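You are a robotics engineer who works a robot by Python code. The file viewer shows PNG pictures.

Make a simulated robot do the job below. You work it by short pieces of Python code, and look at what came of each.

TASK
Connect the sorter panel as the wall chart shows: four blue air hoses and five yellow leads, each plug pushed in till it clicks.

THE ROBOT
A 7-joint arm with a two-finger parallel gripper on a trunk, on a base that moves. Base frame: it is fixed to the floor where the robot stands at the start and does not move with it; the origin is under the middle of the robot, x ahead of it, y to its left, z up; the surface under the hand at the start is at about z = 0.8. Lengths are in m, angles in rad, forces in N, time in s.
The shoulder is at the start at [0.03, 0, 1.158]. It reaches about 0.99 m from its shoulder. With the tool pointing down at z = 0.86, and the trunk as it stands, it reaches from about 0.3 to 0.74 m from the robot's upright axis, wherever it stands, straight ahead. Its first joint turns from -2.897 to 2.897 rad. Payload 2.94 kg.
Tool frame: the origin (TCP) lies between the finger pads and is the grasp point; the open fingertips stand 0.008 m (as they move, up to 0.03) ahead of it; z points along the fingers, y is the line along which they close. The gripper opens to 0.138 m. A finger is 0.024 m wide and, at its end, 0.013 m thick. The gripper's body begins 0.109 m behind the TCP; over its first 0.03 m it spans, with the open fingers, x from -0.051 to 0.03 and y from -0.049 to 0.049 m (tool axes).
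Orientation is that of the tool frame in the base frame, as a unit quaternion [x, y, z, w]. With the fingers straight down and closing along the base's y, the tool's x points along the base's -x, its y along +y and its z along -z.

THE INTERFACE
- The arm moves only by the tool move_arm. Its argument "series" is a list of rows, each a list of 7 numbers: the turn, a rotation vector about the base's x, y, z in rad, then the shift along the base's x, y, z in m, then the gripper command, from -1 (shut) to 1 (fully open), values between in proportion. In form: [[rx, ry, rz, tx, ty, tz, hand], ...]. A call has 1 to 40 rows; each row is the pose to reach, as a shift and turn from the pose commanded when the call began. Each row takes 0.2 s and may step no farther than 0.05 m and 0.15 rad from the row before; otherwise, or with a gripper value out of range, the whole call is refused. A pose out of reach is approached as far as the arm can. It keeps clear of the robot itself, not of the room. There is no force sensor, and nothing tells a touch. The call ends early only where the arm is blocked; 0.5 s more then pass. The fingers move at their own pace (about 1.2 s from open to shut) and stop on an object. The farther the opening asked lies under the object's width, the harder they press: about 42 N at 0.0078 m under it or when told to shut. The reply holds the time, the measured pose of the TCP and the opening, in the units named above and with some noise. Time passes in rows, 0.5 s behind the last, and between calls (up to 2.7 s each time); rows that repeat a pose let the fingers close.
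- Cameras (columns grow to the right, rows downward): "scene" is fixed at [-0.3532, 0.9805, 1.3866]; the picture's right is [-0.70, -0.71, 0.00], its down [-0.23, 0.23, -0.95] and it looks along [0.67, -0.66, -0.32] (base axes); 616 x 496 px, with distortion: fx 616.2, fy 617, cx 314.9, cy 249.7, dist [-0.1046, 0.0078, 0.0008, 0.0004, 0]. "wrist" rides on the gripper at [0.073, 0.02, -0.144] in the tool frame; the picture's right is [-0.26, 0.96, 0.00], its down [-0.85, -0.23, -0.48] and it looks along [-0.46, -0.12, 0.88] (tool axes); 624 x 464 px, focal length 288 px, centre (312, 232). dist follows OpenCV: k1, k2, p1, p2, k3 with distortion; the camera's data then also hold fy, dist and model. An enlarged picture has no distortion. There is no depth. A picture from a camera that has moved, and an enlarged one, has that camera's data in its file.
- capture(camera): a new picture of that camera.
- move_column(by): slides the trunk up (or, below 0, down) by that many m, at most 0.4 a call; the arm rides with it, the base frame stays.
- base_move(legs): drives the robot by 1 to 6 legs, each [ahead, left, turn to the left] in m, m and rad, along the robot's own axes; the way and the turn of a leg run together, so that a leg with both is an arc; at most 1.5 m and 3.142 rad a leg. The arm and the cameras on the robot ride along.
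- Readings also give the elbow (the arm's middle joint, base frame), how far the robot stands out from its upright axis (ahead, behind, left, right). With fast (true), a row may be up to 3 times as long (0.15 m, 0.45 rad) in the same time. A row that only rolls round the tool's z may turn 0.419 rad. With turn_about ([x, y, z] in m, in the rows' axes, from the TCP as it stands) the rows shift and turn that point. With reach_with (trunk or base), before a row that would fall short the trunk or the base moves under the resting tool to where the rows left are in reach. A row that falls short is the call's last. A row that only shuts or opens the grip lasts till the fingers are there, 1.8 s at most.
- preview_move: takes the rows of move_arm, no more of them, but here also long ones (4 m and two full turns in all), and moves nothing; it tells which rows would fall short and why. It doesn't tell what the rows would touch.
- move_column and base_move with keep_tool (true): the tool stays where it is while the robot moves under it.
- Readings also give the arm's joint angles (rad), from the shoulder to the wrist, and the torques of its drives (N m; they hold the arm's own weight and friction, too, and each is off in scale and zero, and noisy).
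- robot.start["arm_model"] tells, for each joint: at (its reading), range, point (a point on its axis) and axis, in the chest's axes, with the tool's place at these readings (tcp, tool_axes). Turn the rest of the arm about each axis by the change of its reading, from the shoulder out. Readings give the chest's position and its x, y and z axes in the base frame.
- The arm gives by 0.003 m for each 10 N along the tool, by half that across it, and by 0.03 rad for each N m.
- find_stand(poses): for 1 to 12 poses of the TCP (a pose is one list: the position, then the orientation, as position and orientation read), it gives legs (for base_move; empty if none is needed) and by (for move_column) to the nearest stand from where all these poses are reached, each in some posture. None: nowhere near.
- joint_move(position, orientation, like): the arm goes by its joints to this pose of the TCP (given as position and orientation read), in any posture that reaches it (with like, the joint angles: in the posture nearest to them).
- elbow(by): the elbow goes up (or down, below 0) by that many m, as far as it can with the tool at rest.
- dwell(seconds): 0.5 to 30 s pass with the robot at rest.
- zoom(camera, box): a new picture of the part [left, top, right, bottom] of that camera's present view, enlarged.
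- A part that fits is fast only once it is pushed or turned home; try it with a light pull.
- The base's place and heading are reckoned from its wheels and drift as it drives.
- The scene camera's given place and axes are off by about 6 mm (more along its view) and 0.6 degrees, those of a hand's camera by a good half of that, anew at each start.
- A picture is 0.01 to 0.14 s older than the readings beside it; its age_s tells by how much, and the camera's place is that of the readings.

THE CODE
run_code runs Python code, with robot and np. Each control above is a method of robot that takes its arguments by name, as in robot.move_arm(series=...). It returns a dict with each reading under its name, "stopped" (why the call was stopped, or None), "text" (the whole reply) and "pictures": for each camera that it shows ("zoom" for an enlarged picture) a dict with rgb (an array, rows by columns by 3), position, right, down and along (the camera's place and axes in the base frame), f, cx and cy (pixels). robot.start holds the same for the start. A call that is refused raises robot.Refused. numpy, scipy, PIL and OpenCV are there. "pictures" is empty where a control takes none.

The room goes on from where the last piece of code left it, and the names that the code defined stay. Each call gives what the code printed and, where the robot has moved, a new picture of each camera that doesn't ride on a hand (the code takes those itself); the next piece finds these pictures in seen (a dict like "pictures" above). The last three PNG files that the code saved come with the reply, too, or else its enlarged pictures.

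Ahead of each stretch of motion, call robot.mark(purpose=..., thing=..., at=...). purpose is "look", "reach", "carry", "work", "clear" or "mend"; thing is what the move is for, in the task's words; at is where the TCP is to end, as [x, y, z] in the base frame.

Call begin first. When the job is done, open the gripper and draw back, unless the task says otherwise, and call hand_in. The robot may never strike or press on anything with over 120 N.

Request:
begin()

```text
The code runs in /workdir/runs/start0.
t: 0.0
position: [0.3175, -0.1501, 1.0544]
orientation: [0.001, 1.0, -0.001, 0.0]
width: 0.138
joint angles: [0.365, -0.014, -0.113, 2.258, -0.003, 0.895, -0.478]
joint torques: [-0.1, -6.35, -0.42, -9.78, -0.03, 0.03, 0.02]
elbow: [0.0572, -0.0137, 1.5189]
trunk travel left (down, up): [-0.379, 0.075]
robot x, y, heading: [-0.0, -0.0011, 0.001]
stands out: [0.369, 0.283, 0.283, 0.283]
chest position: [-0.0007, 0.0002, 1.1577]
chest axes: [[1.0, 0.0, 0.0], [0.0, 1.0, 0.0], [0.0, 0.0, 1.0]]
at 0 s; pictures: scene
```

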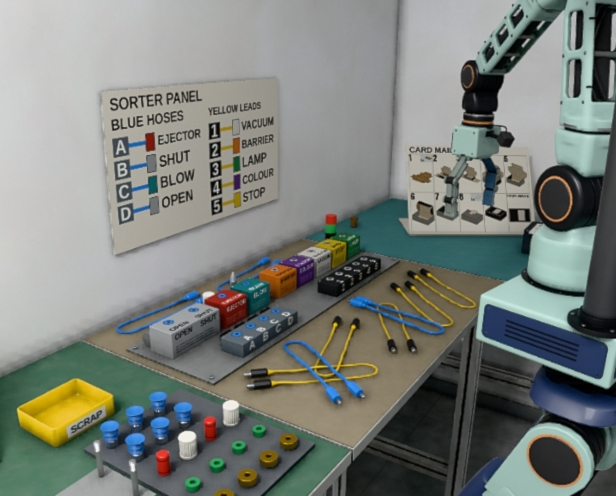

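```python
import numpy as np, cv2
from PIL import Image
print(robot.start.keys())
print(robot.start['arm_model'])
print({k:v for k,v in robot.start['pictures']['scene'].items() if k!='rgb'})
r=robot.capture(camera='wrist')
print(r['text'])
print({k:v for k,v in r['pictures']['wrist'].items() if k!='rgb'})
W0=r['pictures']['wrist']
Image.fromarray(W0['rgb']).save('w0.png')
z=robot.zoom(camera='scene',box=[90,70,300,260])
print({k:v for k,v in z['pictures']['zoom'].items() if k!='rgb'}, z['pictures']['zoom']['rgb'].shape)
Image.fromarray(z['pictures']['zoom']['rgb']).save('z0.png')
z=robot.zoom(camera='scene',box=[100,200,500,430])
Image.fromarray(z['pictures']['zoom']['rgb']).save('z1.png')
```

```text
dict_keys(['stopped', 'text', 't', 'position', 'orientation', 'width', 'joint angles', 'joint torques', 'elbow', 'trunk travel left (down, up)', 'robot x, y, heading', 'stands out', 'chest position', 'chest axes', 'pictures', 'arm_model'])
{'at': [0.36565, -0.01414, -0.11414, 2.25776, -0.00262, 0.89553, -0.47752], 'range': [[-2.86234, 2.86234], [-1.46608, 2.05949], [-2.56563, 2.56563], [0.03491, 2.56563], [-2.86234, 2.86234], [-2.00713, 2.00713], [-3.00197, 3.00197]], 'point': [[0.03, 0.0, -0.14], [0.03, 0.0, 0.0], [0.0286, 0.0005, 0.108], [0.0556, -0.014, 0.3604], [0.1522, -0.0642, 0.3174], [0.3174, -0.1498, 0.169], [0.3176, -0.1499, 0.099]], 'axis': [[0.0, 0.0, -1.0], [0.3575, 0.9339, 0.0], [-0.0132, 0.005, 0.9999], [0.4615, 0.8871, 0.0016], [0.6941, -0.36, -0.6234], [0.4601, 0.8879, -0.0005], [0.0017, -0.0014, -1.0]], 'slides': [False, False, False, False, False, False, False], 'tcp': [0.3179, -0.1502, -0.103], 'tool_axes': [[-1.0, 0.0005, -0.0017], [0.0005, 1.0, -0.0014], [0.0017, -0.0014, -1.0]]}
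{'position': array([-0.3532,  0.9805,  1.3866]), 'right': array([-0.7015, -0.7127,  0.    ]), 'down': array([-0.2296,  0.2259, -0.9467]), 'along': array([ 0.6747, -0.6641, -0.3221]), 'f': 616.2, 'cx': 314.9, 'cy': 249.7, 'fy': 617.0, 'dist': array([-0.1046,  0.0078,  0.0008,  0.0004,  0.    ]), 'model': 'radial', 'age_s': 0.091}
taken
{'position': array([ 0.244 , -0.1298,  1.1989]), 'right': array([ 2.631e-01,  9.647e-01, -1.000e-04]), 'down': array([ 0.8476, -0.2311,  0.4777]), 'along': array([ 0.4608, -0.1258, -0.8785]), 'f': 288.0, 'cx': 312.0, 'cy': 232.0, 'age_s': 0.028}
{'position': array([-0.3532,  0.9805,  1.3866]), 'right': array([-0.7015, -0.7127,  0.    ]), 'down': array([-0.2296,  0.2259, -0.9467]), 'along': array([ 0.6747, -0.6641, -0.3221]), 'f': 1586.4, 'cx': 623.8, 'cy': 473.8, 'age_s': 0.091} (500, 616, 3)
at 0 s; pictures: w0.png, z0.png, z1.png
```

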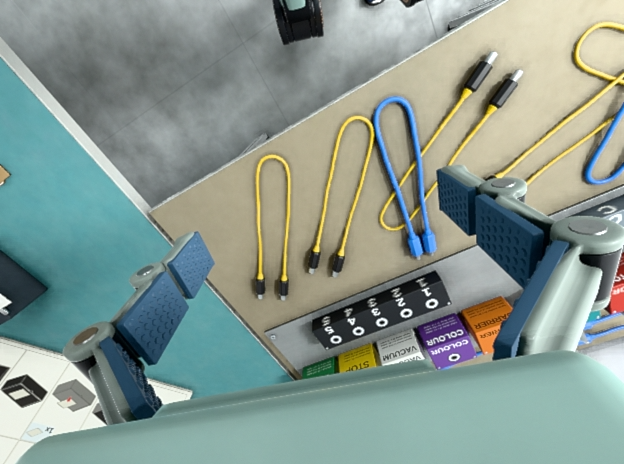

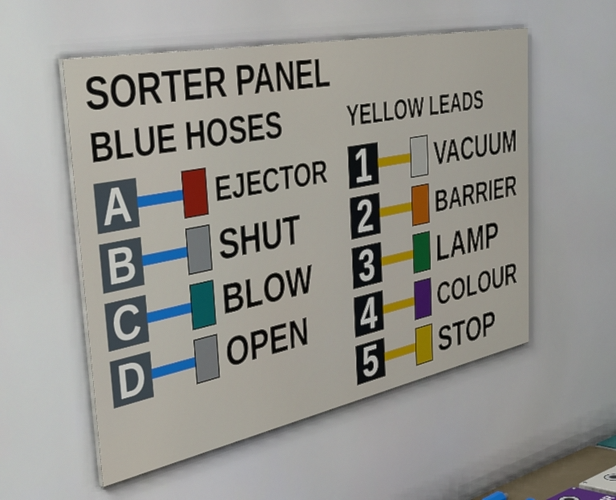

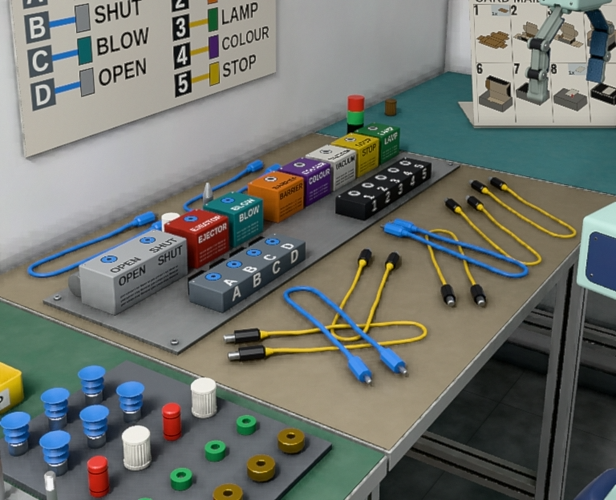

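```python
def zs(box,name,cam='scene'):
    z=robot.zoom(camera=cam,box=box)['pictures']['zoom']
    Image.fromarray(z['rgb']).save(name+'.png')
    return z
Z={}
Z['a']=zs([105,270,265,400],'za')
Z['b']=zs([230,200,400,320],'zb')
Z['c']=zs([235,305,395,425],'zc')
```

```text
at 0 s; pictures: za.png, zb.png, zc.png
```

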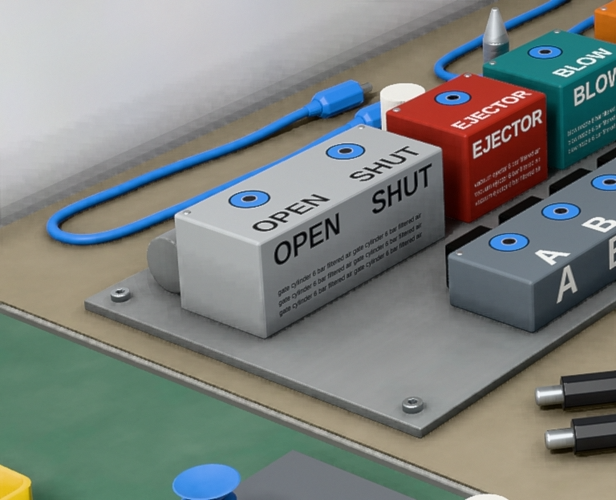

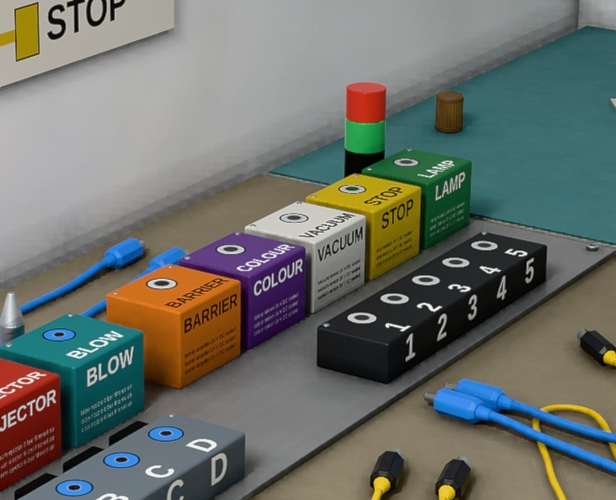

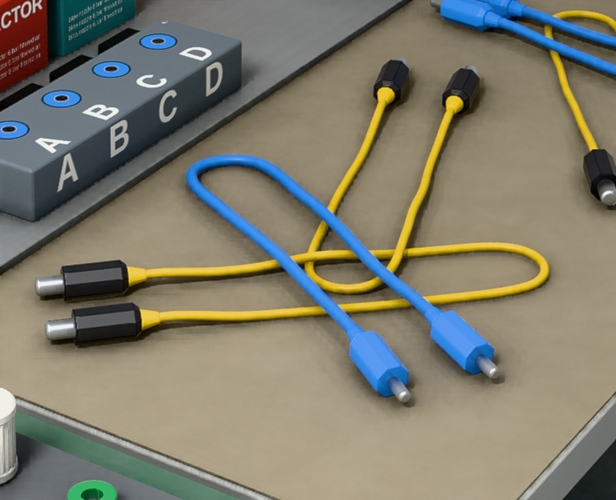

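```python
Z['d']=zs([340,255,490,370],'zd')
Z['e']=zs([170,235,300,330],'ze')
Z['w1']=zs([230,40,560,330],'zw1','wrist')
```

```text
at 0 s; pictures: zd.png, ze.png, zw1.png
```

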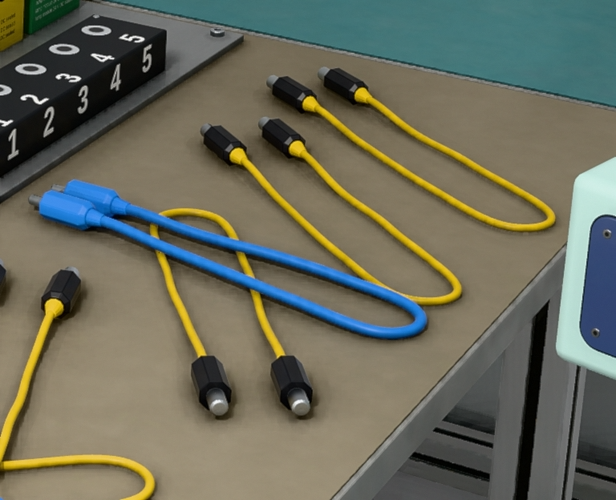

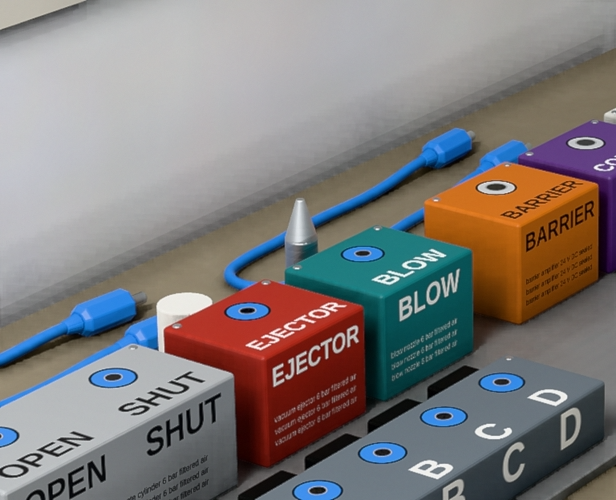

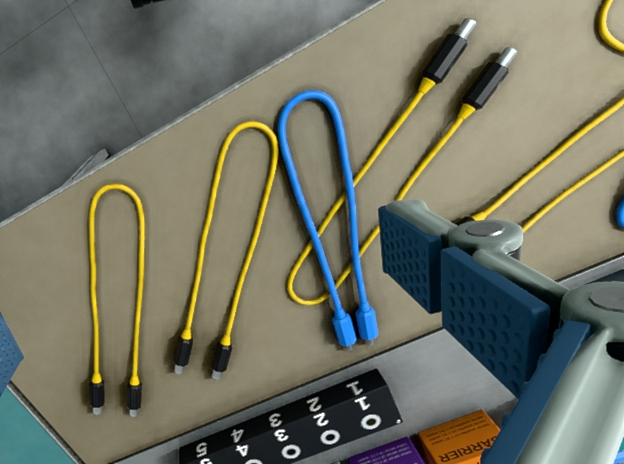

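```python
from scipy.spatial.transform import Rotation as Rot
from scipy.optimize import least_squares
np.set_printoptions(precision=4,suppress=True,linewidth=160)
def ray(c,u,v):
    if 'dist' in c:
        K=np.array([[c['f'],0,c['cx']],[0,c['fy'],c['cy']],[0,0,1]])
        x,y=cv2.undistortPoints(np.array([[[u,v]]],float),K,c['dist'])[0,0]
    else:
        x,y=(u-c['cx'])/c['f'],(v-c['cy'])/c['f']
    d=x*c['right']+y*c['down']+c['along']
    return np.array(c['position'],float),d/np.linalg.norm(d)
def proj(c,P):
    P=np.asarray(P,float); d=P-c['position']
    x=d@c['right']/(d@c['along']); y=d@c['down']/(d@c['along'])
    if 'dist' in c:
        k1,k2,p1,p2,k3=c['dist']; r2=x*x+y*y; s=1+k1*r2+k2*r2**2
        x,y=x*s+2*p1*x*y+p2*(r2+2*x*x),y*s+p1*(r2+2*y*y)+2*p2*x*y
        return np.stack([c['f']*x+c['cx'],c['fy']*y+c['cy']],-1)
    return np.stack([c['f']*x+c['cx'],c['f']*y+c['cy']],-1)
def onz(c,u,v,z):
    o,d=ray(c,u,v); return o+d*(z-o[2])/d[2]
def tri(obs):
    A=np.zeros((3,3));b=np.zeros(3);R=[ray(*o) for o in obs]
    for o,d in R:
        M=np.eye(3)-np.outer(d,d);A+=M;b+=M@o
    P=np.linalg.solve(A,b)
    return P,[float(np.linalg.norm(np.cross(P-o,d))) for o,d in R]
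print('sock1',tri([(Z['b'],362,318),(Z['w1'],371,421)]))
print('sock2',tri([(Z['b'],394,298),(Z['w1'],330,436)]))
print('sock3',tri([(Z['b'],426,280),(Z['w1'],289,451)]))
print('y5',tri([(Z['d'],345,85),(Z['w1'],97,396)]))
print('y5b',tri([(Z['d'],293,93),(Z['w1'],135,398)]))
print('y4',tri([(Z['d'],283,137),(Z['w1'],183,351)]))
print('y4b',tri([(Z['d'],224,143),(Z['w1'],221,358)]))
print('y3',tri([(Z['d'],292,381),(Z['w1'],445,58)]))
print('y3b',tri([(Z['d'],211,381),(Z['w1'],487,85)]))
print('b',tri([(Z['d'],91,195),(Z['w1'],344,331)]))
print('b',tri([(Z['d'],66,209),(Z['w1'],367,324)]))
```

```text
sock1 (array([ 0.6162, -0.0254,  0.8363]), [0.0003770418349152697, 0.0003770418349154912])
sock2 (array([ 0.6269, -0.0685,  0.8359]), [0.0007360531491273777, 0.0007360531491273609])
sock3 (array([ 0.6386, -0.1137,  0.8343]), [0.000558139665546666, 0.0005581396655466148])
y5 (array([ 0.5337, -0.3027,  0.8023]), [0.0012128592660841484, 0.0012128592660841481])
y5b (array([ 0.5459, -0.2628,  0.8041]), [0.001143078444467825, 0.0011430784444678701])
y4 (array([ 0.5018, -0.1959,  0.8043]), [0.00031501273795961327, 0.00031501273795991305])
y4b (array([ 0.5198, -0.1601,  0.8053]), [0.0002565860752926151, 0.00025658607529244426])
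y3 (array([0.2987, 0.0631, 0.806 ]), [0.0015669249365266144, 0.0015669249365265878])
y3b (array([0.3257, 0.0936, 0.8072]), [0.0013313240394891, 0.001331324039488979])
b (array([ 0.5181, -0.0349,  0.8089]), [0.00059348409147548, 0.0005934840914755543])
b (array([ 0.5169, -0.0118,  0.8075]), [0.0006052029215901904, 0.000605202921590151])
at 0 s; pictures: none, as the robot has not moved
```

```python
S0=robot.capture(camera='scene')['pictures']['scene']
def ortho(c,z,x0,x1,y0,y1,res=0.001):
    xs=np.arange(x1,x0,-res); ys=np.arange(y1,y0,-res)
    X,Y=np.meshgrid(xs,ys,indexing='ij')
    P=np.stack([X,Y,np.full_like(X,z)],-1)
    uv=proj(c,P).astype(np.float32)
    return cv2.remap(c['rgb'],uv[...,0],uv[...,1],cv2.INTER_CUBIC)
def grid(im,x0,x1,y0,y1,res,step=0.1):
    im=im.copy()
    for x in np.arange(np.ceil(x0/step)*step,x1,step):
        r=int(round((x1-x)/res)); cv2.line(im,(0,r),(im.shape[1],r),(255,255,255),1); cv2.putText(im,'%.2f'%x,(2,r-2),0,0.4,(255,0,0),1)
    for y in np.arange(np.ceil(y0/step)*step,y1,step):
        r=int(round((y1-y)/res)); cv2.line(im,(r,0),(r,im.shape[0]),(255,255,255),1); cv2.putText(im,'%.2f'%y,(r+2,12),0,0.4,(255,0,0),1)
    return im
zz=robot.zoom(camera='scene',box=[90,190,500,430])['pictures']['zoom']
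im=ortho(S0,0.805,0.1,1.0,-0.5,0.7,0.001)
Image.fromarray(grid(im,0.1,1.0,-0.5,0.7,0.001)).save('o1.png')
im=ortho(W0,0.805,0.1,1.0,-0.5,0.7,0.001)
Image.fromarray(grid(im,0.1,1.0,-0.5,0.7,0.001)).save('o2.png')
for n,(c,u,v) in dict(s1=('b',362,318),s2=('b',394,298),s3=('b',426,280),s4=('b',456,263),s5=('b',485,245),A=('a',508,242),B=('a',560,211),C=('c',111,69),D=('c',157,41)).items():
    print(n,onz(Z[c],u,v,0.836))
for z in [0.85,0.855,0.86]:
  print(z)
  for n,(c,u,v) in dict(OPEN=('a',249,199),SHUT=('a',346,151),EJ=('a',452,97),BL=('a',545,52),BAR=('b',159,283),COL=('b',231,249),VAC=('b',293,218),STOP=('b',352,189),LAMP=('b',406,162)).items():
    print(n,onz(Z[c],u,v,z))
print(tri([(Z['b'],231,249),(W0,454,357)]))
```

```text
s1 [ 0.6175 -0.0264  0.836 ]
s2 [ 0.6282 -0.0692  0.836 ]
s3 [ 0.6367 -0.111   0.836 ]
s4 [ 0.6452 -0.1522  0.836 ]
s5 [ 0.656  -0.1962  0.836 ]
A [0.54   0.3196 0.836 ]
B [0.5499 0.2767 0.836 ]
C [0.559 0.234 0.836]
D [0.5692 0.1917 0.836 ]
0.85
OPEN [0.6548 0.4037 0.85  ]
SHUT [0.6707 0.3317 0.85  ]
EJ [0.6917 0.2433 0.85  ]
BL [0.709  0.1597 0.85  ]
BAR [0.7358 0.0514 0.85  ]
COL [ 0.752  -0.0306  0.85  ]
VAC [ 0.7699 -0.1097  0.85  ]
STOP [ 0.7874 -0.1903  0.85  ]
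LAMP [ 0.8056 -0.2708  0.85  ]
0.855
OPEN [0.6454 0.4091 0.855 ]
SHUT [0.6611 0.3377 0.855 ]
EJ [0.6819 0.2502 0.855 ]
BL [0.6992 0.1674 0.855 ]
BAR [0.7257 0.06   0.855 ]
COL [ 0.7417 -0.0211  0.855 ]
VAC [ 0.7594 -0.0995  0.855 ]
STOP [ 0.7768 -0.1794  0.855 ]
LAMP [ 0.7948 -0.2592  0.855 ]
0.86
OPEN [0.636  0.4145 0.86  ]
SHUT [0.6516 0.3438 0.86  ]
EJ [0.6722 0.2571 0.86  ]
BL [0.6893 0.175  0.86  ]
BAR [0.7155 0.0687 0.86  ]
COL [ 0.7314 -0.0117  0.86  ]
VAC [ 0.7489 -0.0894  0.86  ]
STOP [ 0.7662 -0.1685  0.86  ]
LAMP [ 0.784  -0.2475  0.86  ]
(array([ 0.7237, -0.0049,  0.8634]), [0.0003419575490130029, 0.000341957549012925])
at 0 s; pictures: o1.png, o2.png
```

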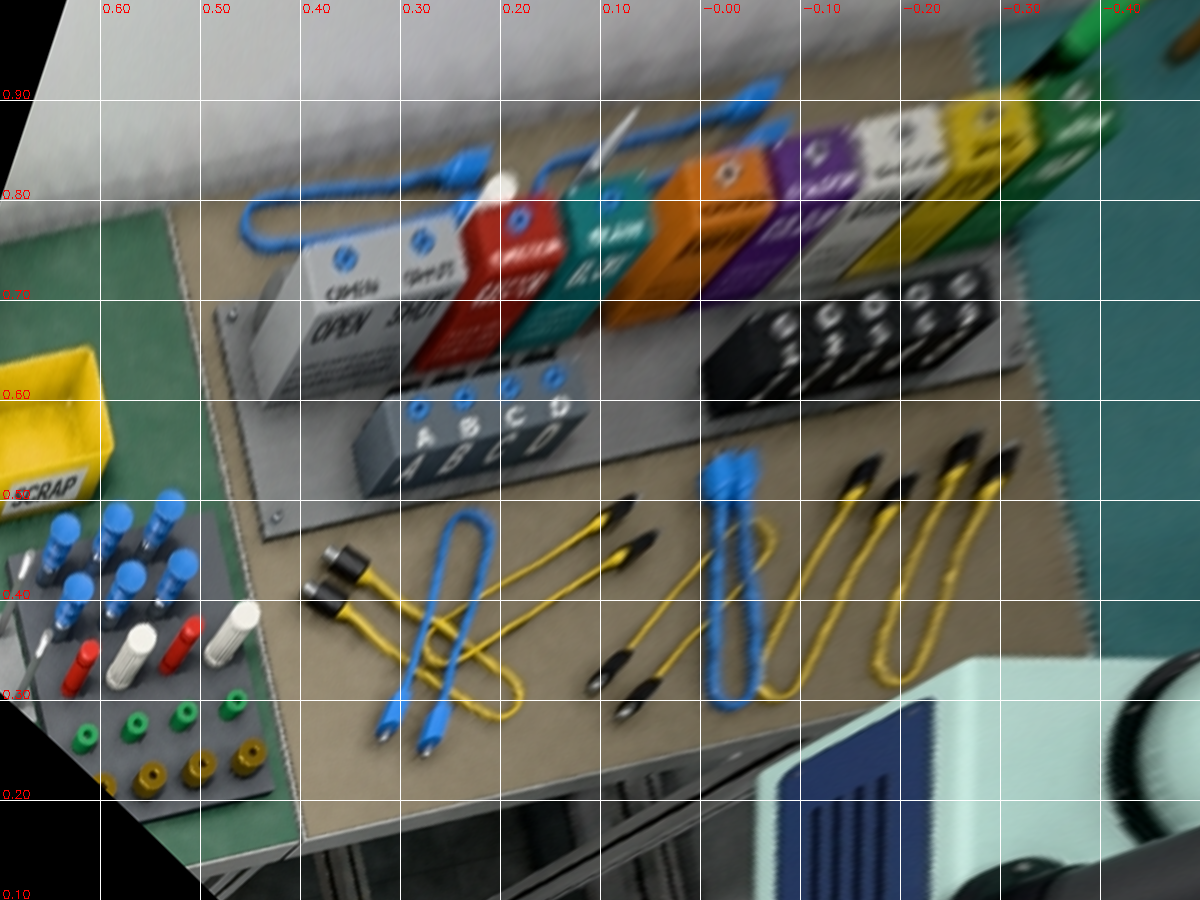

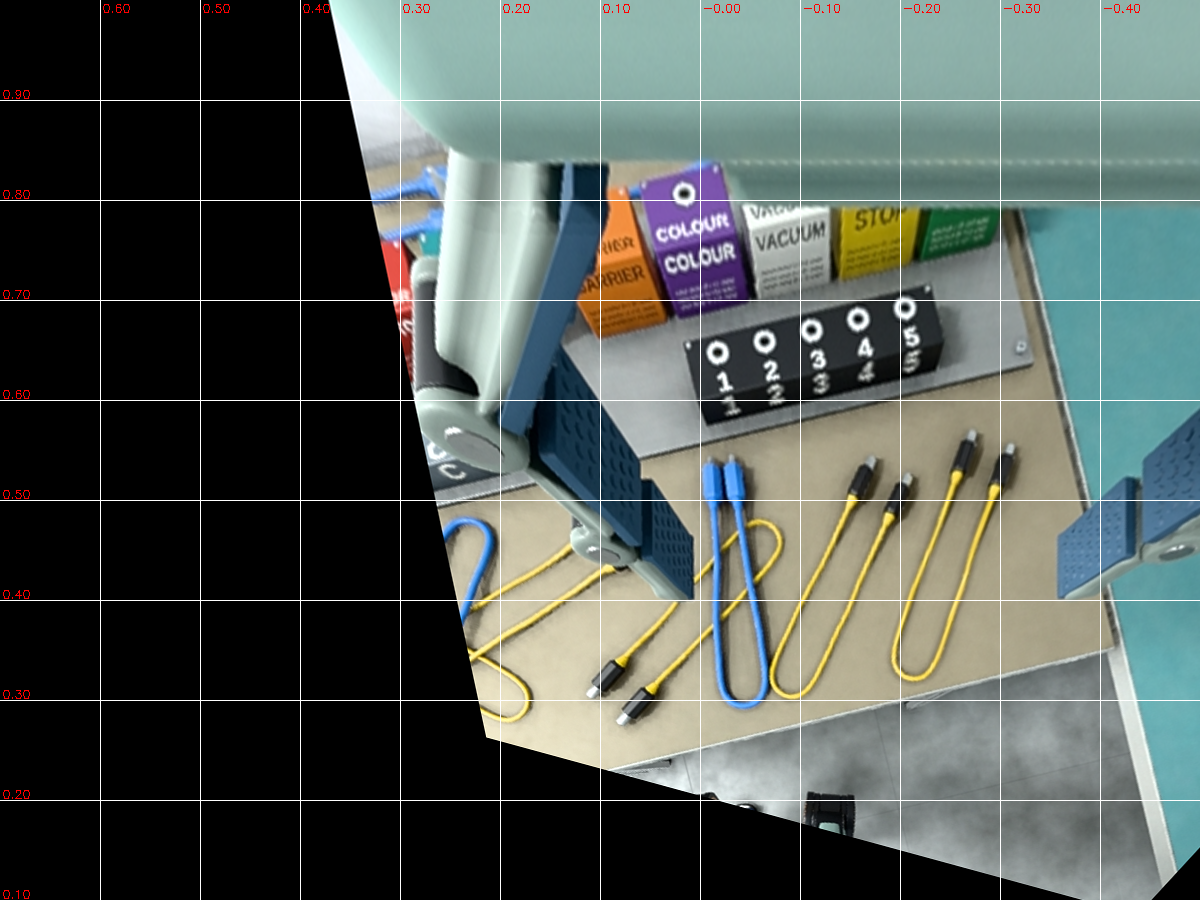

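```python
AM=robot.start['arm_model']
Q0=np.array(AM['at']);PT=np.array(AM['point']);AX=np.array(AM['axis']);AX/=np.linalg.norm(AX,axis=1)[:,None];RG=np.array(AM['range'])
TC0=np.array(AM['tcp']);R0=np.array(AM['tool_axes']).T
R0=Rot.from_matrix(R0).as_matrix()
CH=np.array([0,0,1.1577]);CHR=np.eye(3)
def fk(q,ch=None,chR=None,full=False):
    ch=CH if ch is None else ch; chR=CHR if chR is None else chR
    R=np.eye(3);t=np.zeros(3);pts=[];axs=[]
    for i in range(7):
        pts.append(ch+chR@(R@PT[i]+t));axs.append(chR@R@AX[i])
        Ri=Rot.from_rotvec(AX[i]*(q[i]-Q0[i])).as_matrix()
        t=R@(PT[i]-Ri@PT[i])+t;R=R@Ri
    p=ch+chR@(R@TC0+t);Rr=chR@R@R0
    return (p,Rr,np.array(pts),np.array(axs)) if full else (p,Rr)
def ik(p,R,q0,ch=None,chR=None,w=0.003,m=0.02):
    def f(q):
        pp,RR=fk(q,ch,chR)
        return np.r_[(pp-p),0.3*Rot.from_matrix(RR@R.T).as_rotvec(),w*(q-q0)]
    s=least_squares(f,np.clip(q0,RG[:,0]+m+1e-3,RG[:,1]-m-1e-3),bounds=(RG[:,0]+m,RG[:,1]-m))
    return s.x,np.linalg.norm(s.fun[:6])
TH=np.radians(12.8);V=np.array([np.cos(TH),np.sin(TH),0]);U=np.array([-np.sin(TH),np.cos(TH),0]);DN=np.array([0,0,-1.])
def uv(P): return np.array([P@U,P@V,P[2]])
def xyz(u,v,z): return u*U+v*V+np.array([0,0,z])
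def unit(a): a=np.array(a,float); return a/np.linalg.norm(a)
def Rpick(p,al=np.radians(45)):
    p=unit([p[0],p[1],0]); z=np.cos(al)*DN+np.sin(al)*p; x=np.cos(al)*p-np.sin(al)*DN
    return np.c_[x,np.cross(z,x),z]
def Rins(h,al=np.radians(45)):
    h=unit([h[0],h[1],0]); z=np.sin(al)*DN+np.cos(al)*h; x=np.cos(al)*DN-np.sin(al)*h
    return np.c_[x,np.cross(z,x),z]
plugs={'Y5a':((0.534,-0.303),(0.95,-0.3)),'Y5b':((0.546,-0.263),(0.95,-0.3)),'Y4a':((0.502,-0.196),(0.9,-0.45)),'H1':((0.517,-0.012),(1,0)),'Y3':((0.30,0.063),(-0.7,0.7)),'Y2':((0.45,0.065),(0.5,-0.85)),'Y1':((0.40,0.375),(0.5,0.85)),'H2':((0.275,0.265),(-0.93,0.35)),'H3':((0.79,0.235),(0.25,-0.97)),'H4':((0.865,-0.07),(0.35,-0.93))}
rng=np.random.default_rng(0)
for n,(P,d) in plugs.items():
    R=Rpick(d);p=np.r_[P,0.808]-0.028*R[:,2]
    print(n,ik(p,R,Q0))
for u,v,z in [(-0.338,0.595,0.836),(-0.162,0.595,0.836),(0.192,0.595,0.836),(-0.41,0.705,0.863),(0.267,0.705,0.863)]:
    R=Rins(V);p=xyz(u,v,z+0.012)-0.028*R[:,2]
    print(u,v,ik(p,R,Q0))
zs([440,0,616,496],'zr1');zs([400,110,520,230],'zr2')
```

```text
Y5a (array([ 0.1877,  0.9866, -0.5332,  2.1127, -0.5982, -0.8547, -2.5265]), np.float64(0.00016475719481954827))
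Y5b (array([ 0.0376,  0.9979, -0.5742,  2.1556, -0.5059, -0.8564, -2.4883]), np.float64(0.00016356552482500733))
Y4a (array([ 0.8875,  0.9636,  0.5408,  2.372 , -2.8423,  0.9527, -0.5553]), np.float64(0.00042800093068974185))
H1 (array([ 0.9997,  1.2887,  0.9103,  2.4414, -2.8423,  1.0667, -1.1547]), np.float64(0.0009802631417546062))
Y3 (array([ 0.2022,  0.916 , -0.0027,  1.9671,  0.4787,  1.0098,  0.1644]), np.float64(5.107470966376505e-05))
Y2 (array([-0.6585,  0.8892,  0.0135,  2.0677, -1.2663,  0.836 , -0.2459]), np.float64(9.635830586039559e-05))
Y1 (array([-0.5773,  0.8487,  0.0554,  2.298 ,  2.7562,  0.7731, -0.0562]), np.float64(0.00022485293870289758))
H2 (array([-0.2895,  0.9843,  0.1454,  1.7733,  0.459 ,  1.0441,  0.3992]), np.float64(7.512645674892656e-05))
H3 (array([-0.5901,  1.6454, -0.3566,  0.1941, -0.3901,  1.3562, -1.201 ]), np.float64(0.09717671257720911))
H4 (array([-0.1948,  1.6667, -0.3839,  0.1958, -0.4327,  1.0933, -1.5351]), np.float64(0.053097613509412424))
-0.338 0.595 (array([ 0.3118,  0.9076, -0.2771,  1.8018,  1.9281,  0.6979, -2.4053]), np.float64(0.0003049264974486101))
-0.162 0.595 (array([ 0.521 ,  0.8102,  0.3707,  2.1484, -0.2857, -0.4826, -0.2765]), np.float64(9.513480880505827e-05))
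0.192 0.595 (array([-0.6904,  0.786 ,  0.0506,  2.0846,  0.7275, -0.5821, -0.2937]), np.float64(0.00012118898482595513))
-0.41 0.705 (array([ 0.8428,  1.1832,  0.6397,  1.2346,  0.0997,  0.2881, -1.0406]), np.float64(0.00011645578733499682))
0.267 0.705 (array([-0.7217,  0.9132,  0.0484,  1.6047,  1.3363, -0.4043, -0.9527]), np.float64(0.0003041265011994568))
at 0 s; pictures: zr1.png, zr2.png
```

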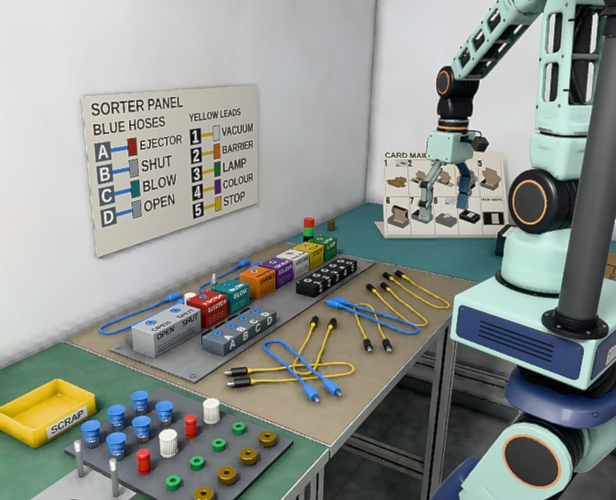

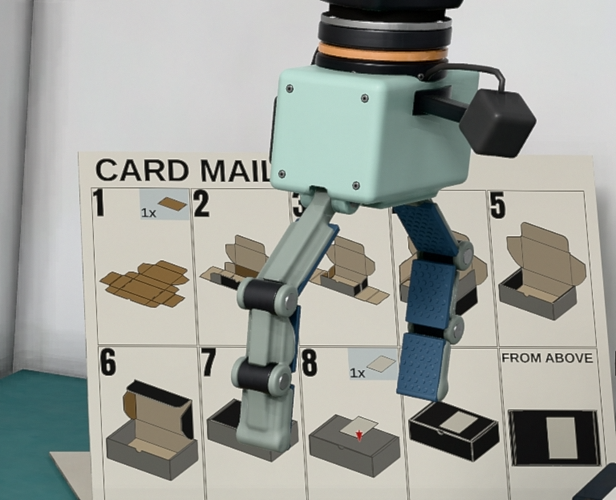

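```python
Z['p1']=zs([232,260,336,337],'zp1','wrist')
Z['p2']=zs([440,42,544,119],'zp2','wrist')
Z['p3']=zs([235,345,338,428],'zp3')
for k in ['p1','p2','p3']: print({a:b for a,b in Z[k].items() if a in('f','cx','cy')})
```

```text
{'f': 1727.8, 'cx': 480.0, 'cy': -167.0}
{'f': 1727.8, 'cx': -768.0, 'cy': 1141.0}
{'f': 3648.8, 'cx': 477.9, 'cy': -564.9}
at 0 s; pictures: zp1.png, zp2.png, zp3.png
```

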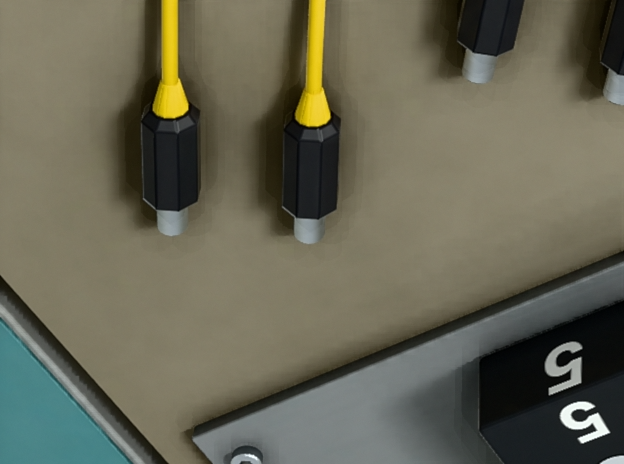

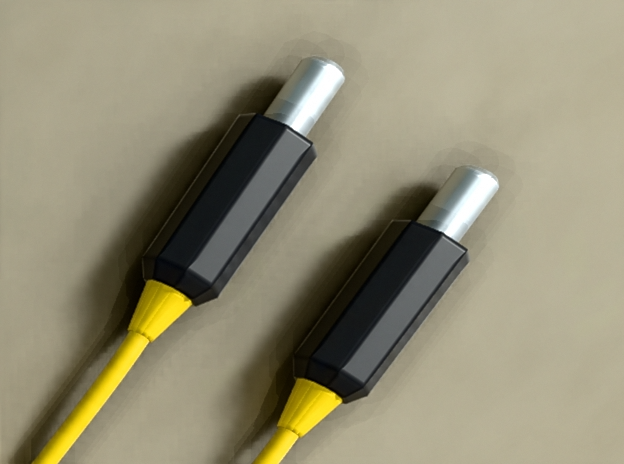

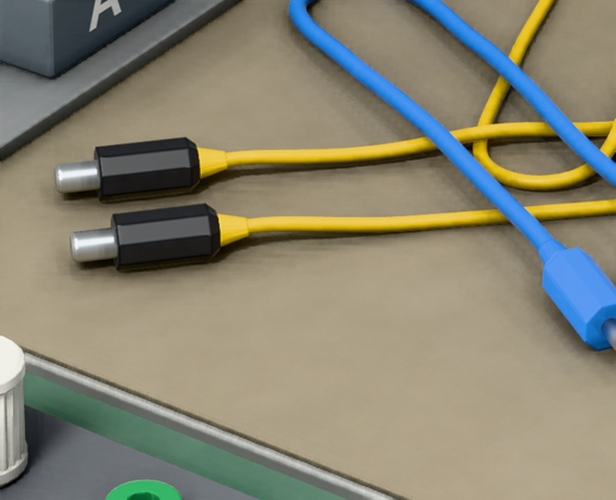

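```python
c=Z['p2'];z=0.807
pts=dict(tip=(326,62),pinL=(264,113),pinR=(307,139),fL=(240,114),fR=(317,152),bL=(142,260),bR=(217,296),coneL=(147,282),coneR=(192,302),cE=(140,337))
for k,(a,b) in pts.items(): print(k,onz(c,a,b,z))
c=Z['p1']
for k,(a,b) in dict(L=(142,160),R=(200,160),L2=(283,165),R2=(339,165),tip=(172,230),tip2=(309,238),cE=(170,82),cE2=(315,90),pl=(157,222),pr=(187,222)).items(): print(k,onz(c,a,b,z))
c=Z['p3']
for k,(a,b) in dict(tip=(72,247),f=(114,243),b=(211,232),b2=(219,231),cE=(247,226)).items(): print(k,onz(c,a,b,z))
o,d=ray(c,160,240);P=onz(c,160,240,z);print((P-o)@c['along']/c['f'])
```

```text
tip [0.2767 0.0798 0.807 ]
pinL [0.2823 0.0683 0.807 ]
pinR [0.2891 0.0765 0.807 ]
fL [0.2812 0.0638 0.807 ]
fR [0.2919 0.0785 0.807 ]
bL [0.3024 0.0449 0.807 ]
bR [0.3132 0.0595 0.807 ]
coneL [0.3068 0.0458 0.807 ]
coneR [0.313  0.0546 0.807 ]
cE [0.3169 0.0442 0.807 ]
L [ 0.5273 -0.308   0.807 ]
R [ 0.5317 -0.2919  0.807 ]
L2 [ 0.5397 -0.2694  0.807 ]
R2 [ 0.544  -0.2538  0.807 ]
tip [ 0.5543 -0.3087  0.807 ]
tip2 [ 0.5679 -0.2706  0.807 ]
cE [ 0.5033 -0.2906  0.807 ]
cE2 [ 0.5167 -0.2523  0.807 ]
pl [ 0.5503 -0.3119  0.807 ]
pr [ 0.5526 -0.3034  0.807 ]
tip [0.4101 0.3989 0.807 ]
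f [0.4031 0.3886 0.807 ]
b [0.3875 0.3639 0.807 ]
b2 [0.3863 0.3618 0.807 ]
cE [0.3825 0.3539 0.807 ]
0.00029918196690264143
at 0 s; pictures: none, as the robot has not moved
```

```python
from scipy.spatial import ConvexHull
from scipy.ndimage import map_coordinates, gaussian_filter
from scipy.spatial.transform import Slerp
import pickle
def ring(s,r,n,ph=0):
    a=np.arange(n)*2*np.pi/n+ph
    return np.c_[np.full(n,s),r*np.cos(a),r*np.sin(a)]
DIM={'Y':dict(ap=0.008,L=0.029,L2=0.032,pr=0.0045,pl=0.014,c0=0.0053,c1=0.003,cl=0.042),
     'B':dict(ap=0.008,L=0.029,L2=0.032,pr=0.0035,pl=0.014,c0=0.0058,c1=0.004,cl=0.042)}
def parts(k):
    D=DIM[k];cr=1/np.cos(np.pi/8)
    return [np.r_[ring(0,D['ap']*cr,8,np.pi/8),ring(-D['L'],D['ap']*cr,8,np.pi/8),ring(-D['L2'],0.72*D['ap']*cr,8,np.pi/8)],
            np.r_[ring(0,D['pr'],24),ring(D['pl']-0.001,D['pr'],24),ring(D['pl'],D['pr']-0.001,24)],
            np.r_[ring(-D['L2'],D['c0'],24),ring(-D['cl'],D['c1'],24)]]
def contour(c,R,t,k,use=(0,1,2),step=3):
    PP=parts(k);H=[]
    for P in PP:
        q=proj(c,P@R.T+t);h=ConvexHull(q);H.append((q,h))
    M=[];N=[];I=[]
    for i in use:
        q,h=H[i];vs=h.vertices
        for a,b in zip(vs,np.roll(vs,-1)):
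            e=q[b]-q[a];L=np.linalg.norm(e);n=max(1,int(round(L/step)))
            nn=np.array([e[1],-e[0]])/L
            for f in (np.arange(n)+0.5)/n:
                x=q[a]+f*e
                if any(j!=i and (H[j][1].equations[:,:2]@x+H[j][1].equations[:,2]).max()<1.0 for j in range(3)): continue
                if i==2 and PP[i][a][0]<-0.041 and PP[i][b][0]<-0.041: continue
                M.append(PP[i][a]*(1-f)+PP[i][b]*f);N.append(nn);I.append(i)
    return np.array(M),np.array(N),np.array(I)
def edges(c,q,N,rng):
    if '_f' not in c: c['_f']=gaussian_filter(np.sqrt(c['rgb'].astype(float)/255),(0.8,0.8,0))
    im=c['_f'];ts=np.arange(-rng-1,rng+1.01,0.5)
    S=q[:,None,:]+ts[None,:,None]*N[:,None,:]
    pr=np.stack([map_coordinates(im[...,j],[S[...,1],S[...,0]],order=1,mode='nearest') for j in range(3)],-1)
    g=np.linalg.norm(pr[:,4:]-pr[:,:-4],axis=-1);tt=ts[2:-2]
    i=np.argmax(g*np.exp(-0.5*(tt/rng)**2),1);i=np.clip(i,1,len(tt)-2);r=np.arange(len(i))
    a,b,d=g[r,i-1],g[r,i],g[r,i+1];off=np.clip(0.5*(a-d)/np.minimum(a-2*b+d,-1e-6),-1,1)
    ins=(q[:,0]>3)&(q[:,0]<im.shape[1]-3)&(q[:,1]>3)&(q[:,1]<im.shape[0]-3)
    return q+N*(tt[i]+0.5*off)[:,None],np.clip(b/0.08,0,1)*ins
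def fitplug(cams,posef,x0,k,use=(0,1,2),rngs=(12,8,5,3,3),prior=None,mask=None):
    x=np.array(x0,float)
    for rg in rngs:
        R,t=posef(x);D=[]
        for c in cams:
            M,N,I=contour(c,R,t,k,use);q=proj(c,M@R.T+t);e,w=edges(c,q,N,rg)
            if mask is not None: w=w*mask(c,M,q)
            D.append((c,M,N,e,w))
        def f(x):
            R,t=posef(x)
            r=[w*((proj(c,M@R.T+t)-e)*N).sum(1) for c,M,N,e,w in D]
            if prior is not None: r.append(prior(x))
            return np.concatenate(r)
        s=least_squares(f,x,loss='cauchy',f_scale=max(0.8,rg/4),x_scale='jac');x=s.x
    return x,float(np.median(np.abs(s.fun)))
def lying(x,z=None):
    z=x[3] if z is None else z
    return Rot.from_euler('z',x[2]).as_matrix(),np.array([x[0],x[1],z])
def overlay(c,poses,k,im=None,col=(255,0,255)):
    im=c['rgb'].copy() if im is None else im
    for R,t in poses:
        M,N,I=contour(c,R,t,k,step=5)
        for q in proj(c,M@R.T+t): cv2.circle(im,(int(round(q[0])),int(round(q[1]))),0,col,-1)
    return im
def save(im,n): Image.fromarray(im).save(n+'.png')
ims=[]
for cn,inits in [('p1',[(0.5375,-0.3045,-0.33),(0.551,-0.266,-0.33)]),('p2',[(0.286,0.072,2.4),(0.313,0.103,2.4)])]:
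    ps=[]
    for x0 in inits:
        x0=np.array(x0)
        if cn=='p1': x0[:2]+=0.004*np.array([0.95,-0.3])
        x,e=fitplug([Z[cn]],lambda x:lying(x,0.807),x0,'Y',rngs=(20,12,8,5,3,3));print(x,e);ps.append(lying(x,0.807))
    save(overlay(Z[cn],ps,'Y'),'f'+cn)
```

```text
[ 0.5402 -0.3037 -0.3341] 0.3229926919158195
[ 0.5536 -0.2658 -0.3254] 0.655213231090926
[0.2874 0.0704 2.3876] 0.7692178051573401
[0.3139 0.1009 2.3962] 0.6064744360886251
at 0 s; pictures: fp1.png, fp2.png
```

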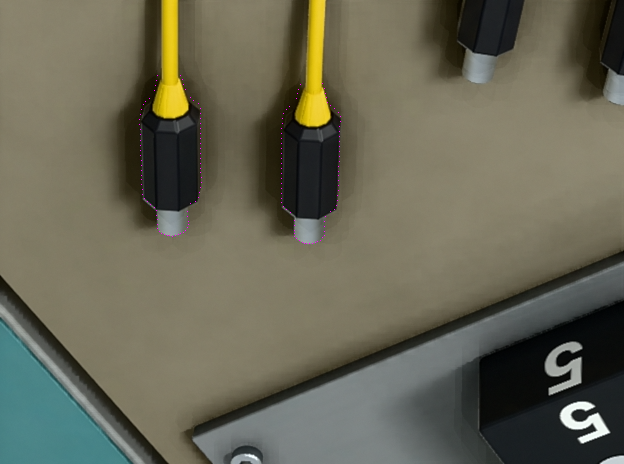

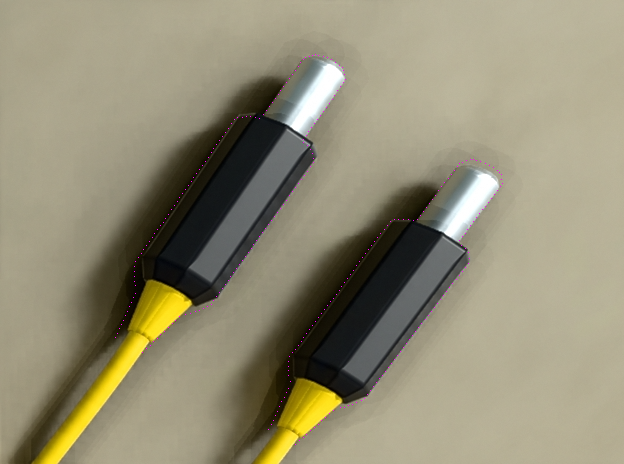

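```python
ST=dict(p=np.array(robot.start['position']),R=Rot.from_quat(robot.start['orientation']).as_matrix(),g=1.0,q=np.array(robot.start['joint angles']))
ST['R']=np.diag([-1.,1,-1])
LOG=[]
def gw(w): return float(np.clip(w/0.138*2-1,-1,1))
def dense(wps,n=40):
    # wps: list of (p,R,g); first is the present pose
    P=[wps[0][0]];Rs=[wps[0][1]];G=[wps[0][2]];K=[0]
    for a,b in zip(wps[:-1],wps[1:]):
        rv=Rot.from_matrix(b[1]@a[1].T).as_rotvec()
        for f in np.arange(1,n+1)/n:
            P.append(a[0]+(b[0]-a[0])*f);Rs.append(Rot.from_rotvec(rv*f).as_matrix()@a[1]);G.append(a[2]+(b[2]-a[2])*f)
    return np.array(P),np.array(Rs),np.array(G)
def plan(wps,vl=0.04,va=0.135,smooth=1.0,ease=True):
    P,Rs,G=dense([(ST['p'],ST['R'],ST['g'])]+list(wps))
    dl=np.linalg.norm(np.diff(P,axis=0),axis=1);da=Rot.from_matrix(Rs[1:]@Rs[:-1].transpose(0,2,1)).magnitude()
    s=np.r_[0,np.cumsum(np.maximum(np.maximum(dl/vl,da/va),1e-6))]
    m=max(40,int(s[-1]*10));ss=np.linspace(0,s[-1],m)
    Pi=np.c_[[np.interp(ss,s,P[:,j]) for j in range(3)]].T;Gi=np.interp(ss,s,G)
    Qi=Slerp(s,Rot.from_matrix(Rs))(np.clip(ss,0,s[-1])).as_quat()
    for i in range(1,m):
        if Qi[i]@Qi[i-1]<0: Qi[i]*=-1
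    if smooth>0 and len(wps)>1:
        from scipy.ndimage import gaussian_filter1d as gf
        sg=min(smooth*m/s[-1],m/5);pad=min(int(4*sg)+1,m-1)
        def sm(A):
            B=np.r_[2*A[0]-A[pad:0:-1],A,2*A[-1]-A[-2:-pad-2:-1]]
            return gf(B,sg,axis=0)[pad:pad+m]
        Pi=sm(Pi);Qi=sm(Qi);Qi/=np.linalg.norm(Qi,axis=1)[:,None]
    n=int(np.ceil(s[-1]))+(2 if ease and s[-1]>1.5 else 0);n=max(n,1)
    w=np.ones(n)
    if ease and n>=4: w[0]=0.5;w[-1]=0.3;w[-2]=0.7 if n>4 else 0.8
    if ease and n>=4 and s[-1]/w.sum()>1.0: w=np.r_[w[:1],1,w[1:]]
    f=np.cumsum(w)/w.sum()*s[-1]
    out=[]
    for x in f:
        q=np.array([np.interp(x,ss,Qi[:,j]) for j in range(4)])
        out.append((np.array([np.interp(x,ss,Pi[:,j]) for j in range(3)]),Rot.from_quat(q).as_matrix(),float(np.interp(x,ss,Gi))))
    out[-1]=(np.array(wps[-1][0],float),wps[-1][1],wps[-1][2])
    return out
def torows(seq,p0=None,R0=None):
    p0=ST['p'] if p0 is None else p0;R0=ST['R'] if R0 is None else R0
    rows=[];prev=np.zeros(3)
    for p,R,g in seq:
        rv=Rot.from_matrix(R@R0.T).as_rotvec();a=np.linalg.norm(rv)
        if a>1e-6:
            alt=rv*(1-2*np.pi/a)
            if np.linalg.norm(alt-prev)<np.linalg.norm(rv-prev): rv=alt
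        prev=rv
        rows.append([float(v) for v in np.r_[rv,p-p0,np.clip(g,-1,1)]])
    return rows
def upd(r):
    global CH,CHR
    ST['r']=r;ST['q']=np.array(r['joint angles']);ST['pm']=np.array(r['position']);ST['Rm']=Rot.from_quat(r['orientation']).as_matrix()
    CH=np.array(r['chest position']);CHR=np.array(r['chest axes']).T
    LOG.append({k:v for k,v in r.items() if k!='pictures'})
def run(seq,quiet=False,**kw):
    r=None
    while len(seq):
        n=len(seq) if len(seq)<=40 else min(40,(len(seq)+1)//2)
        part,seq=seq[:n],seq[n:]
        r=robot.move_arm(series=torows(part),**kw);upd(r)
        ST['p'],ST['R'],ST['g']=part[-1]
        if r['stopped']: print('STOPPED',r['text']);ST['p']=ST['pm'].copy();ST['R']=ST['Rm'].copy();return r
    if not quiet:
        print('t %.1f'%r['t'],'pos',ST['pm'],'err mm',(ST['pm']-ST['p'])*1e3,'rot mrad',Rot.from_matrix(ST['Rm']@ST['R'].T).as_rotvec()*1e3,'w',r['width'],'\n q',ST['q'],'tq',r['joint torques'],'chest',CH)
    return r
def preview(seq):
    k=int(np.ceil(len(seq)/40));s=seq[k-1::k]
    if s[-1] is not seq[-1]: s=s+[seq[-1]]
    r=robot.preview_move(series=torows(s[-40:]));print(r['text']);return r
def simq(seq,q=None):
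    q=ST['q'] if q is None else q;out=[]
    for p,R,g in seq:
        q,e=ik(p,R,q);out.append(np.r_[q,e*1e3])
    return np.array(out)
DT=0.03
def grasp_pose(F,yaw,al=np.radians(45),s0=-0.0115,clear=0.0015,ap=0.008):
    p=np.array([np.cos(yaw),np.sin(yaw),0]);R=Rpick(p,al)
    T=F+s0*p+np.array([0,0,-ap+clear+0.012*np.sin(al)])
    return T-DT*R[:,2],R
F=np.array([0.5536,-0.2658,0.808]);yaw=-0.33
pg,Rg=grasp_pose(F,yaw)
pdir=np.array([np.cos(yaw),np.sin(yaw),0])
ph=pg+np.array([0,0,0.04])-0.02*pdir
for sgn in (1,-1):
    tot=(yaw-np.pi)%(2*np.pi) if sgn>0 else (yaw-np.pi)%(2*np.pi)-2*np.pi
    wps=[]
    for f in (0.33,0.66,1):
        y=np.pi+tot*f
        wps.append((ST['p']+(ph-ST['p'])*np.array([f**0.7,f**0.7,f**1.5]),Rpick([np.cos(y),np.sin(y)],np.radians(45)*f),1+(gw(0.03)-1)*min(1,f*1.5)))
    seq=plan(wps);print(sgn,len(seq));print(simq(seq)[::3]);r=preview(seq)
    if sgn>0: seqA=seq
print(r.keys())
```

```text
1 24
[[ 0.3613  0.0154 -0.1087  2.234  -0.0168  0.9024 -0.5215  0.0031]
 [ 0.3384  0.1707 -0.0676  2.0985 -0.124   0.9349 -0.7638  0.0049]
 [ 0.3179  0.2984 -0.0254  1.986  -0.2561  0.9512 -0.994   0.0039]
 [ 0.2784  0.3635 -0.0016  1.9909 -0.4463  0.8493 -1.1543  0.0037]
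 [ 0.2254  0.4016 -0.0186  2.0701 -0.707   0.6638 -1.2339  0.0075]
 [ 0.1318  0.4467 -0.1358  2.1765 -1.1282  0.4093 -1.1462  0.0365]
 [ 0.4238  0.5226  0.0882  2.291  -2.3015  0.4018 -0.4113  0.0817]
 [ 1.0251  0.7656  0.5649  2.3047 -2.8423  0.621  -0.5982  0.1274]]
every row is in reach
-1 29
[[ 0.3675  0.015  -0.1163  2.2331  0.0045  0.9084 -0.4238  0.0037]
 [ 0.3682  0.1761 -0.1487  2.0808  0.0653  0.9883 -0.1149  0.0064]
 [ 0.3729  0.3238 -0.1951  1.9278  0.158   1.0761  0.167   0.0059]
 [ 0.3976  0.4463 -0.2398  1.8074  0.2868  1.1393  0.419   0.0039]
 [ 0.4571  0.5143 -0.2659  1.7951  0.4752  1.1094  0.597   0.0021]
 [ 0.5097  0.5577 -0.2788  1.8337  0.6794  1.0336  0.7565  0.0027]
 [ 0.553   0.5778 -0.2688  1.9244  0.9218  0.8987  0.8667  0.0063]
 [ 0.6053  0.5788 -0.1955  2.089   1.3431  0.6736  0.7676  0.0214]
 [ 0.5345  0.6303 -0.1936  2.2247  2.0615  0.6019  0.4432  0.0378]
 [ 0.3388  0.7317 -0.2659  2.2792  2.6739  0.6994  0.3155  0.0147]]
every row is in reach
dict_keys(['stopped', 'text', 'every row is in reach', 'pictures'])
at 0 s; pictures: scene
```

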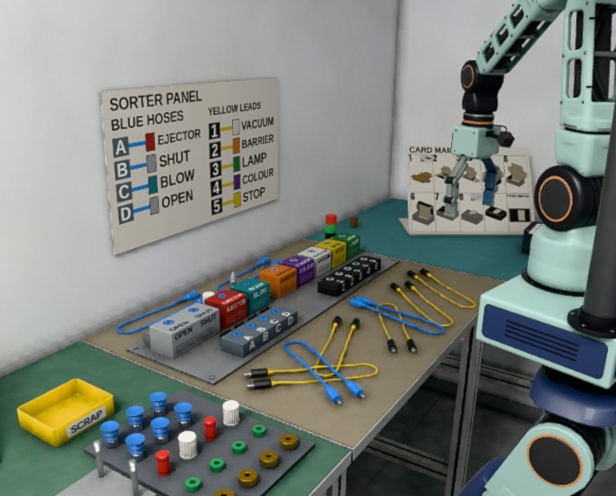

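```python
def swing(Ra,Rb,sign=0):
    # returns f->R ; tool z goes the short way, roll about it has the given sign (0: shortest)
    za,zb=Ra[:,2],Rb[:,2];ax=np.cross(za,zb);an=np.arctan2(np.linalg.norm(ax),za@zb)
    rv=ax/max(np.linalg.norm(ax),1e-9)*an
    Rr=(Rot.from_rotvec(rv).as_matrix()@Ra).T@Rb;tw=np.arctan2(Rr[1,0],Rr[0,0])
    if sign>0 and tw<0: tw+=2*np.pi
    if sign<0 and tw>0: tw-=2*np.pi
    def f(a,b=None):
        b=a if b is None else b
        return Rot.from_rotvec(rv*a).as_matrix()@Ra@Rot.from_euler('z',tw*b).as_matrix()
    f.tw=tw
    return f
sw=swing(ST['R'],Rg,-1);print(sw.tw)
wps=[(ST['p']+(ph-ST['p'])*np.array([f**0.8,f**0.8,f**1.4]),sw(f),1+(gw(0.03)-1)*min(1,f*1.5)) for f in np.arange(1,7)/6]
seq=plan(wps);print(len(seq));print(simq(seq)[::3]);r=preview(seq)
if 'every row is in reach' in r['text']:
    robot.mark(purpose='reach',thing='first plug of the yellow lead for 5-STOP',at=[float(v) for v in pg])
    r=run(seq)
    print(r['pictures'].keys())
    W=robot.capture(camera='wrist')['pictures']['wrist'];save(W['rgb'],'w')
```

```text
-2.811592653589793
24
[[ 0.366  -0.0045 -0.1144  2.2551 -0.0019  0.8732 -0.5414  0.0043]
 [ 0.3835  0.0499 -0.1104  2.2439  0.0279  0.7263 -0.95    0.0117]
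 [ 0.427   0.1043 -0.0801  2.2612  0.0766  0.5525 -1.3777  0.016 ]
 [ 0.5248  0.1714  0.0099  2.2894  0.1444  0.3562 -1.828   0.0249]
 [ 0.727   0.2652  0.2169  2.3154  0.1434  0.1384 -2.2276  0.0301]
 [ 0.802   0.3861  0.2887  2.3308 -0.0513 -0.0913 -2.4451  0.0061]
 [ 0.7054  0.5153  0.1699  2.3274 -0.1917 -0.3306 -2.692   0.0094]
 [ 0.5879  0.6668  0.0289  2.2977 -0.2605 -0.5746 -2.9819  0.0093]]
every row is in reach
t 5.3 pos [ 0.5033 -0.2508  0.8728] err mm [-0.4311 -2.0813  1.6015] rot mrad [ 2.7355  0.9725 -1.4902] w 0.0295 
 q [ 0.328  0.74  -0.262  2.278 -0.415 -0.698 -2.826] tq [0.4, -12.39, -1.63, -4.23, 0.26, -0.92, 0.01] chest [-0.0009 -0.0001  1.1572]
dict_keys([])
at 5 s; pictures: scene, w.png
```

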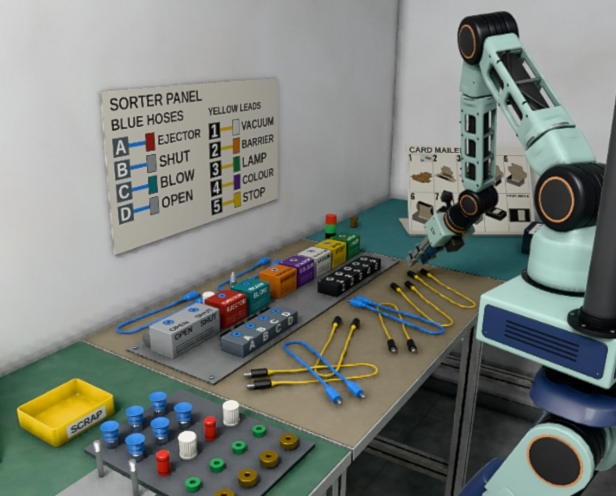

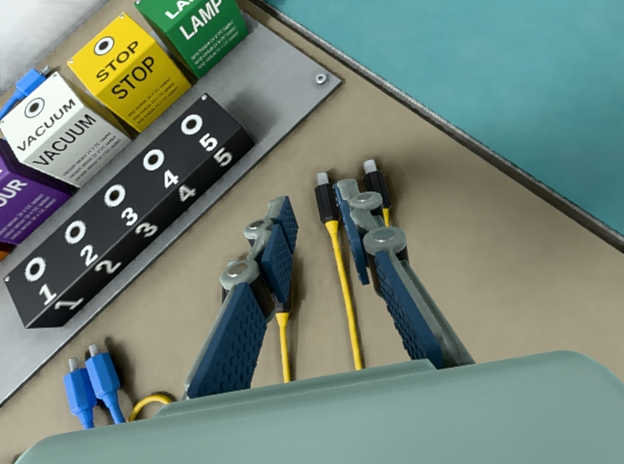

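```python
def zat(cam,P,mag=6,base=None,name=None):
    base=base or (robot.capture(camera=cam)['pictures'][cam])
    h,w=base['rgb'].shape[:2];u,v=proj(base,P)
    bw,bh=w/mag,h/mag
    l=float(np.clip(u-bw/2,0,w-bw));t=float(np.clip(v-bh/2,0,h-bh))
    z=robot.zoom(camera=cam,box=[int(l),int(t),int(l)+int(bw),int(t)+int(bh)])['pictures']['zoom']
    if name: save(z['rgb'],name)
    return z
for i in range(4):
    r=robot.capture(camera='wrist');c=r['pictures']['wrist'];print(r.keys(),c['position'],c['along'])
W1=c
Z['h1']=zat('wrist',F-0.012*pdir,6,W1,'h1')
Z['h2']=zat('wrist',np.array([0.656,-0.196,0.836]),6,W1,'h2')
Z['h3']=zat('scene',ph+0.02*Rg[:,2]-[0,0,0.01],6,S0,'h3')
```

```text
dict_keys(['stopped', 'text', 'taken', 'pictures']) [ 0.4488 -0.2519  1.0247] [ 0.3207  0.0253 -0.9469]
dict_keys(['stopped', 'text', 'taken', 'pictures']) [ 0.4488 -0.2519  1.0247] [ 0.3207  0.0253 -0.9469]
dict_keys(['stopped', 'text', 'taken', 'pictures']) [ 0.4488 -0.2519  1.0247] [ 0.3207  0.0253 -0.9469]
dict_keys(['stopped', 'text', 'taken', 'pictures']) [ 0.4488 -0.2519  1.0247] [ 0.3207  0.0253 -0.9469]
at 5 s; pictures: h1.png, h2.png, h3.png
```

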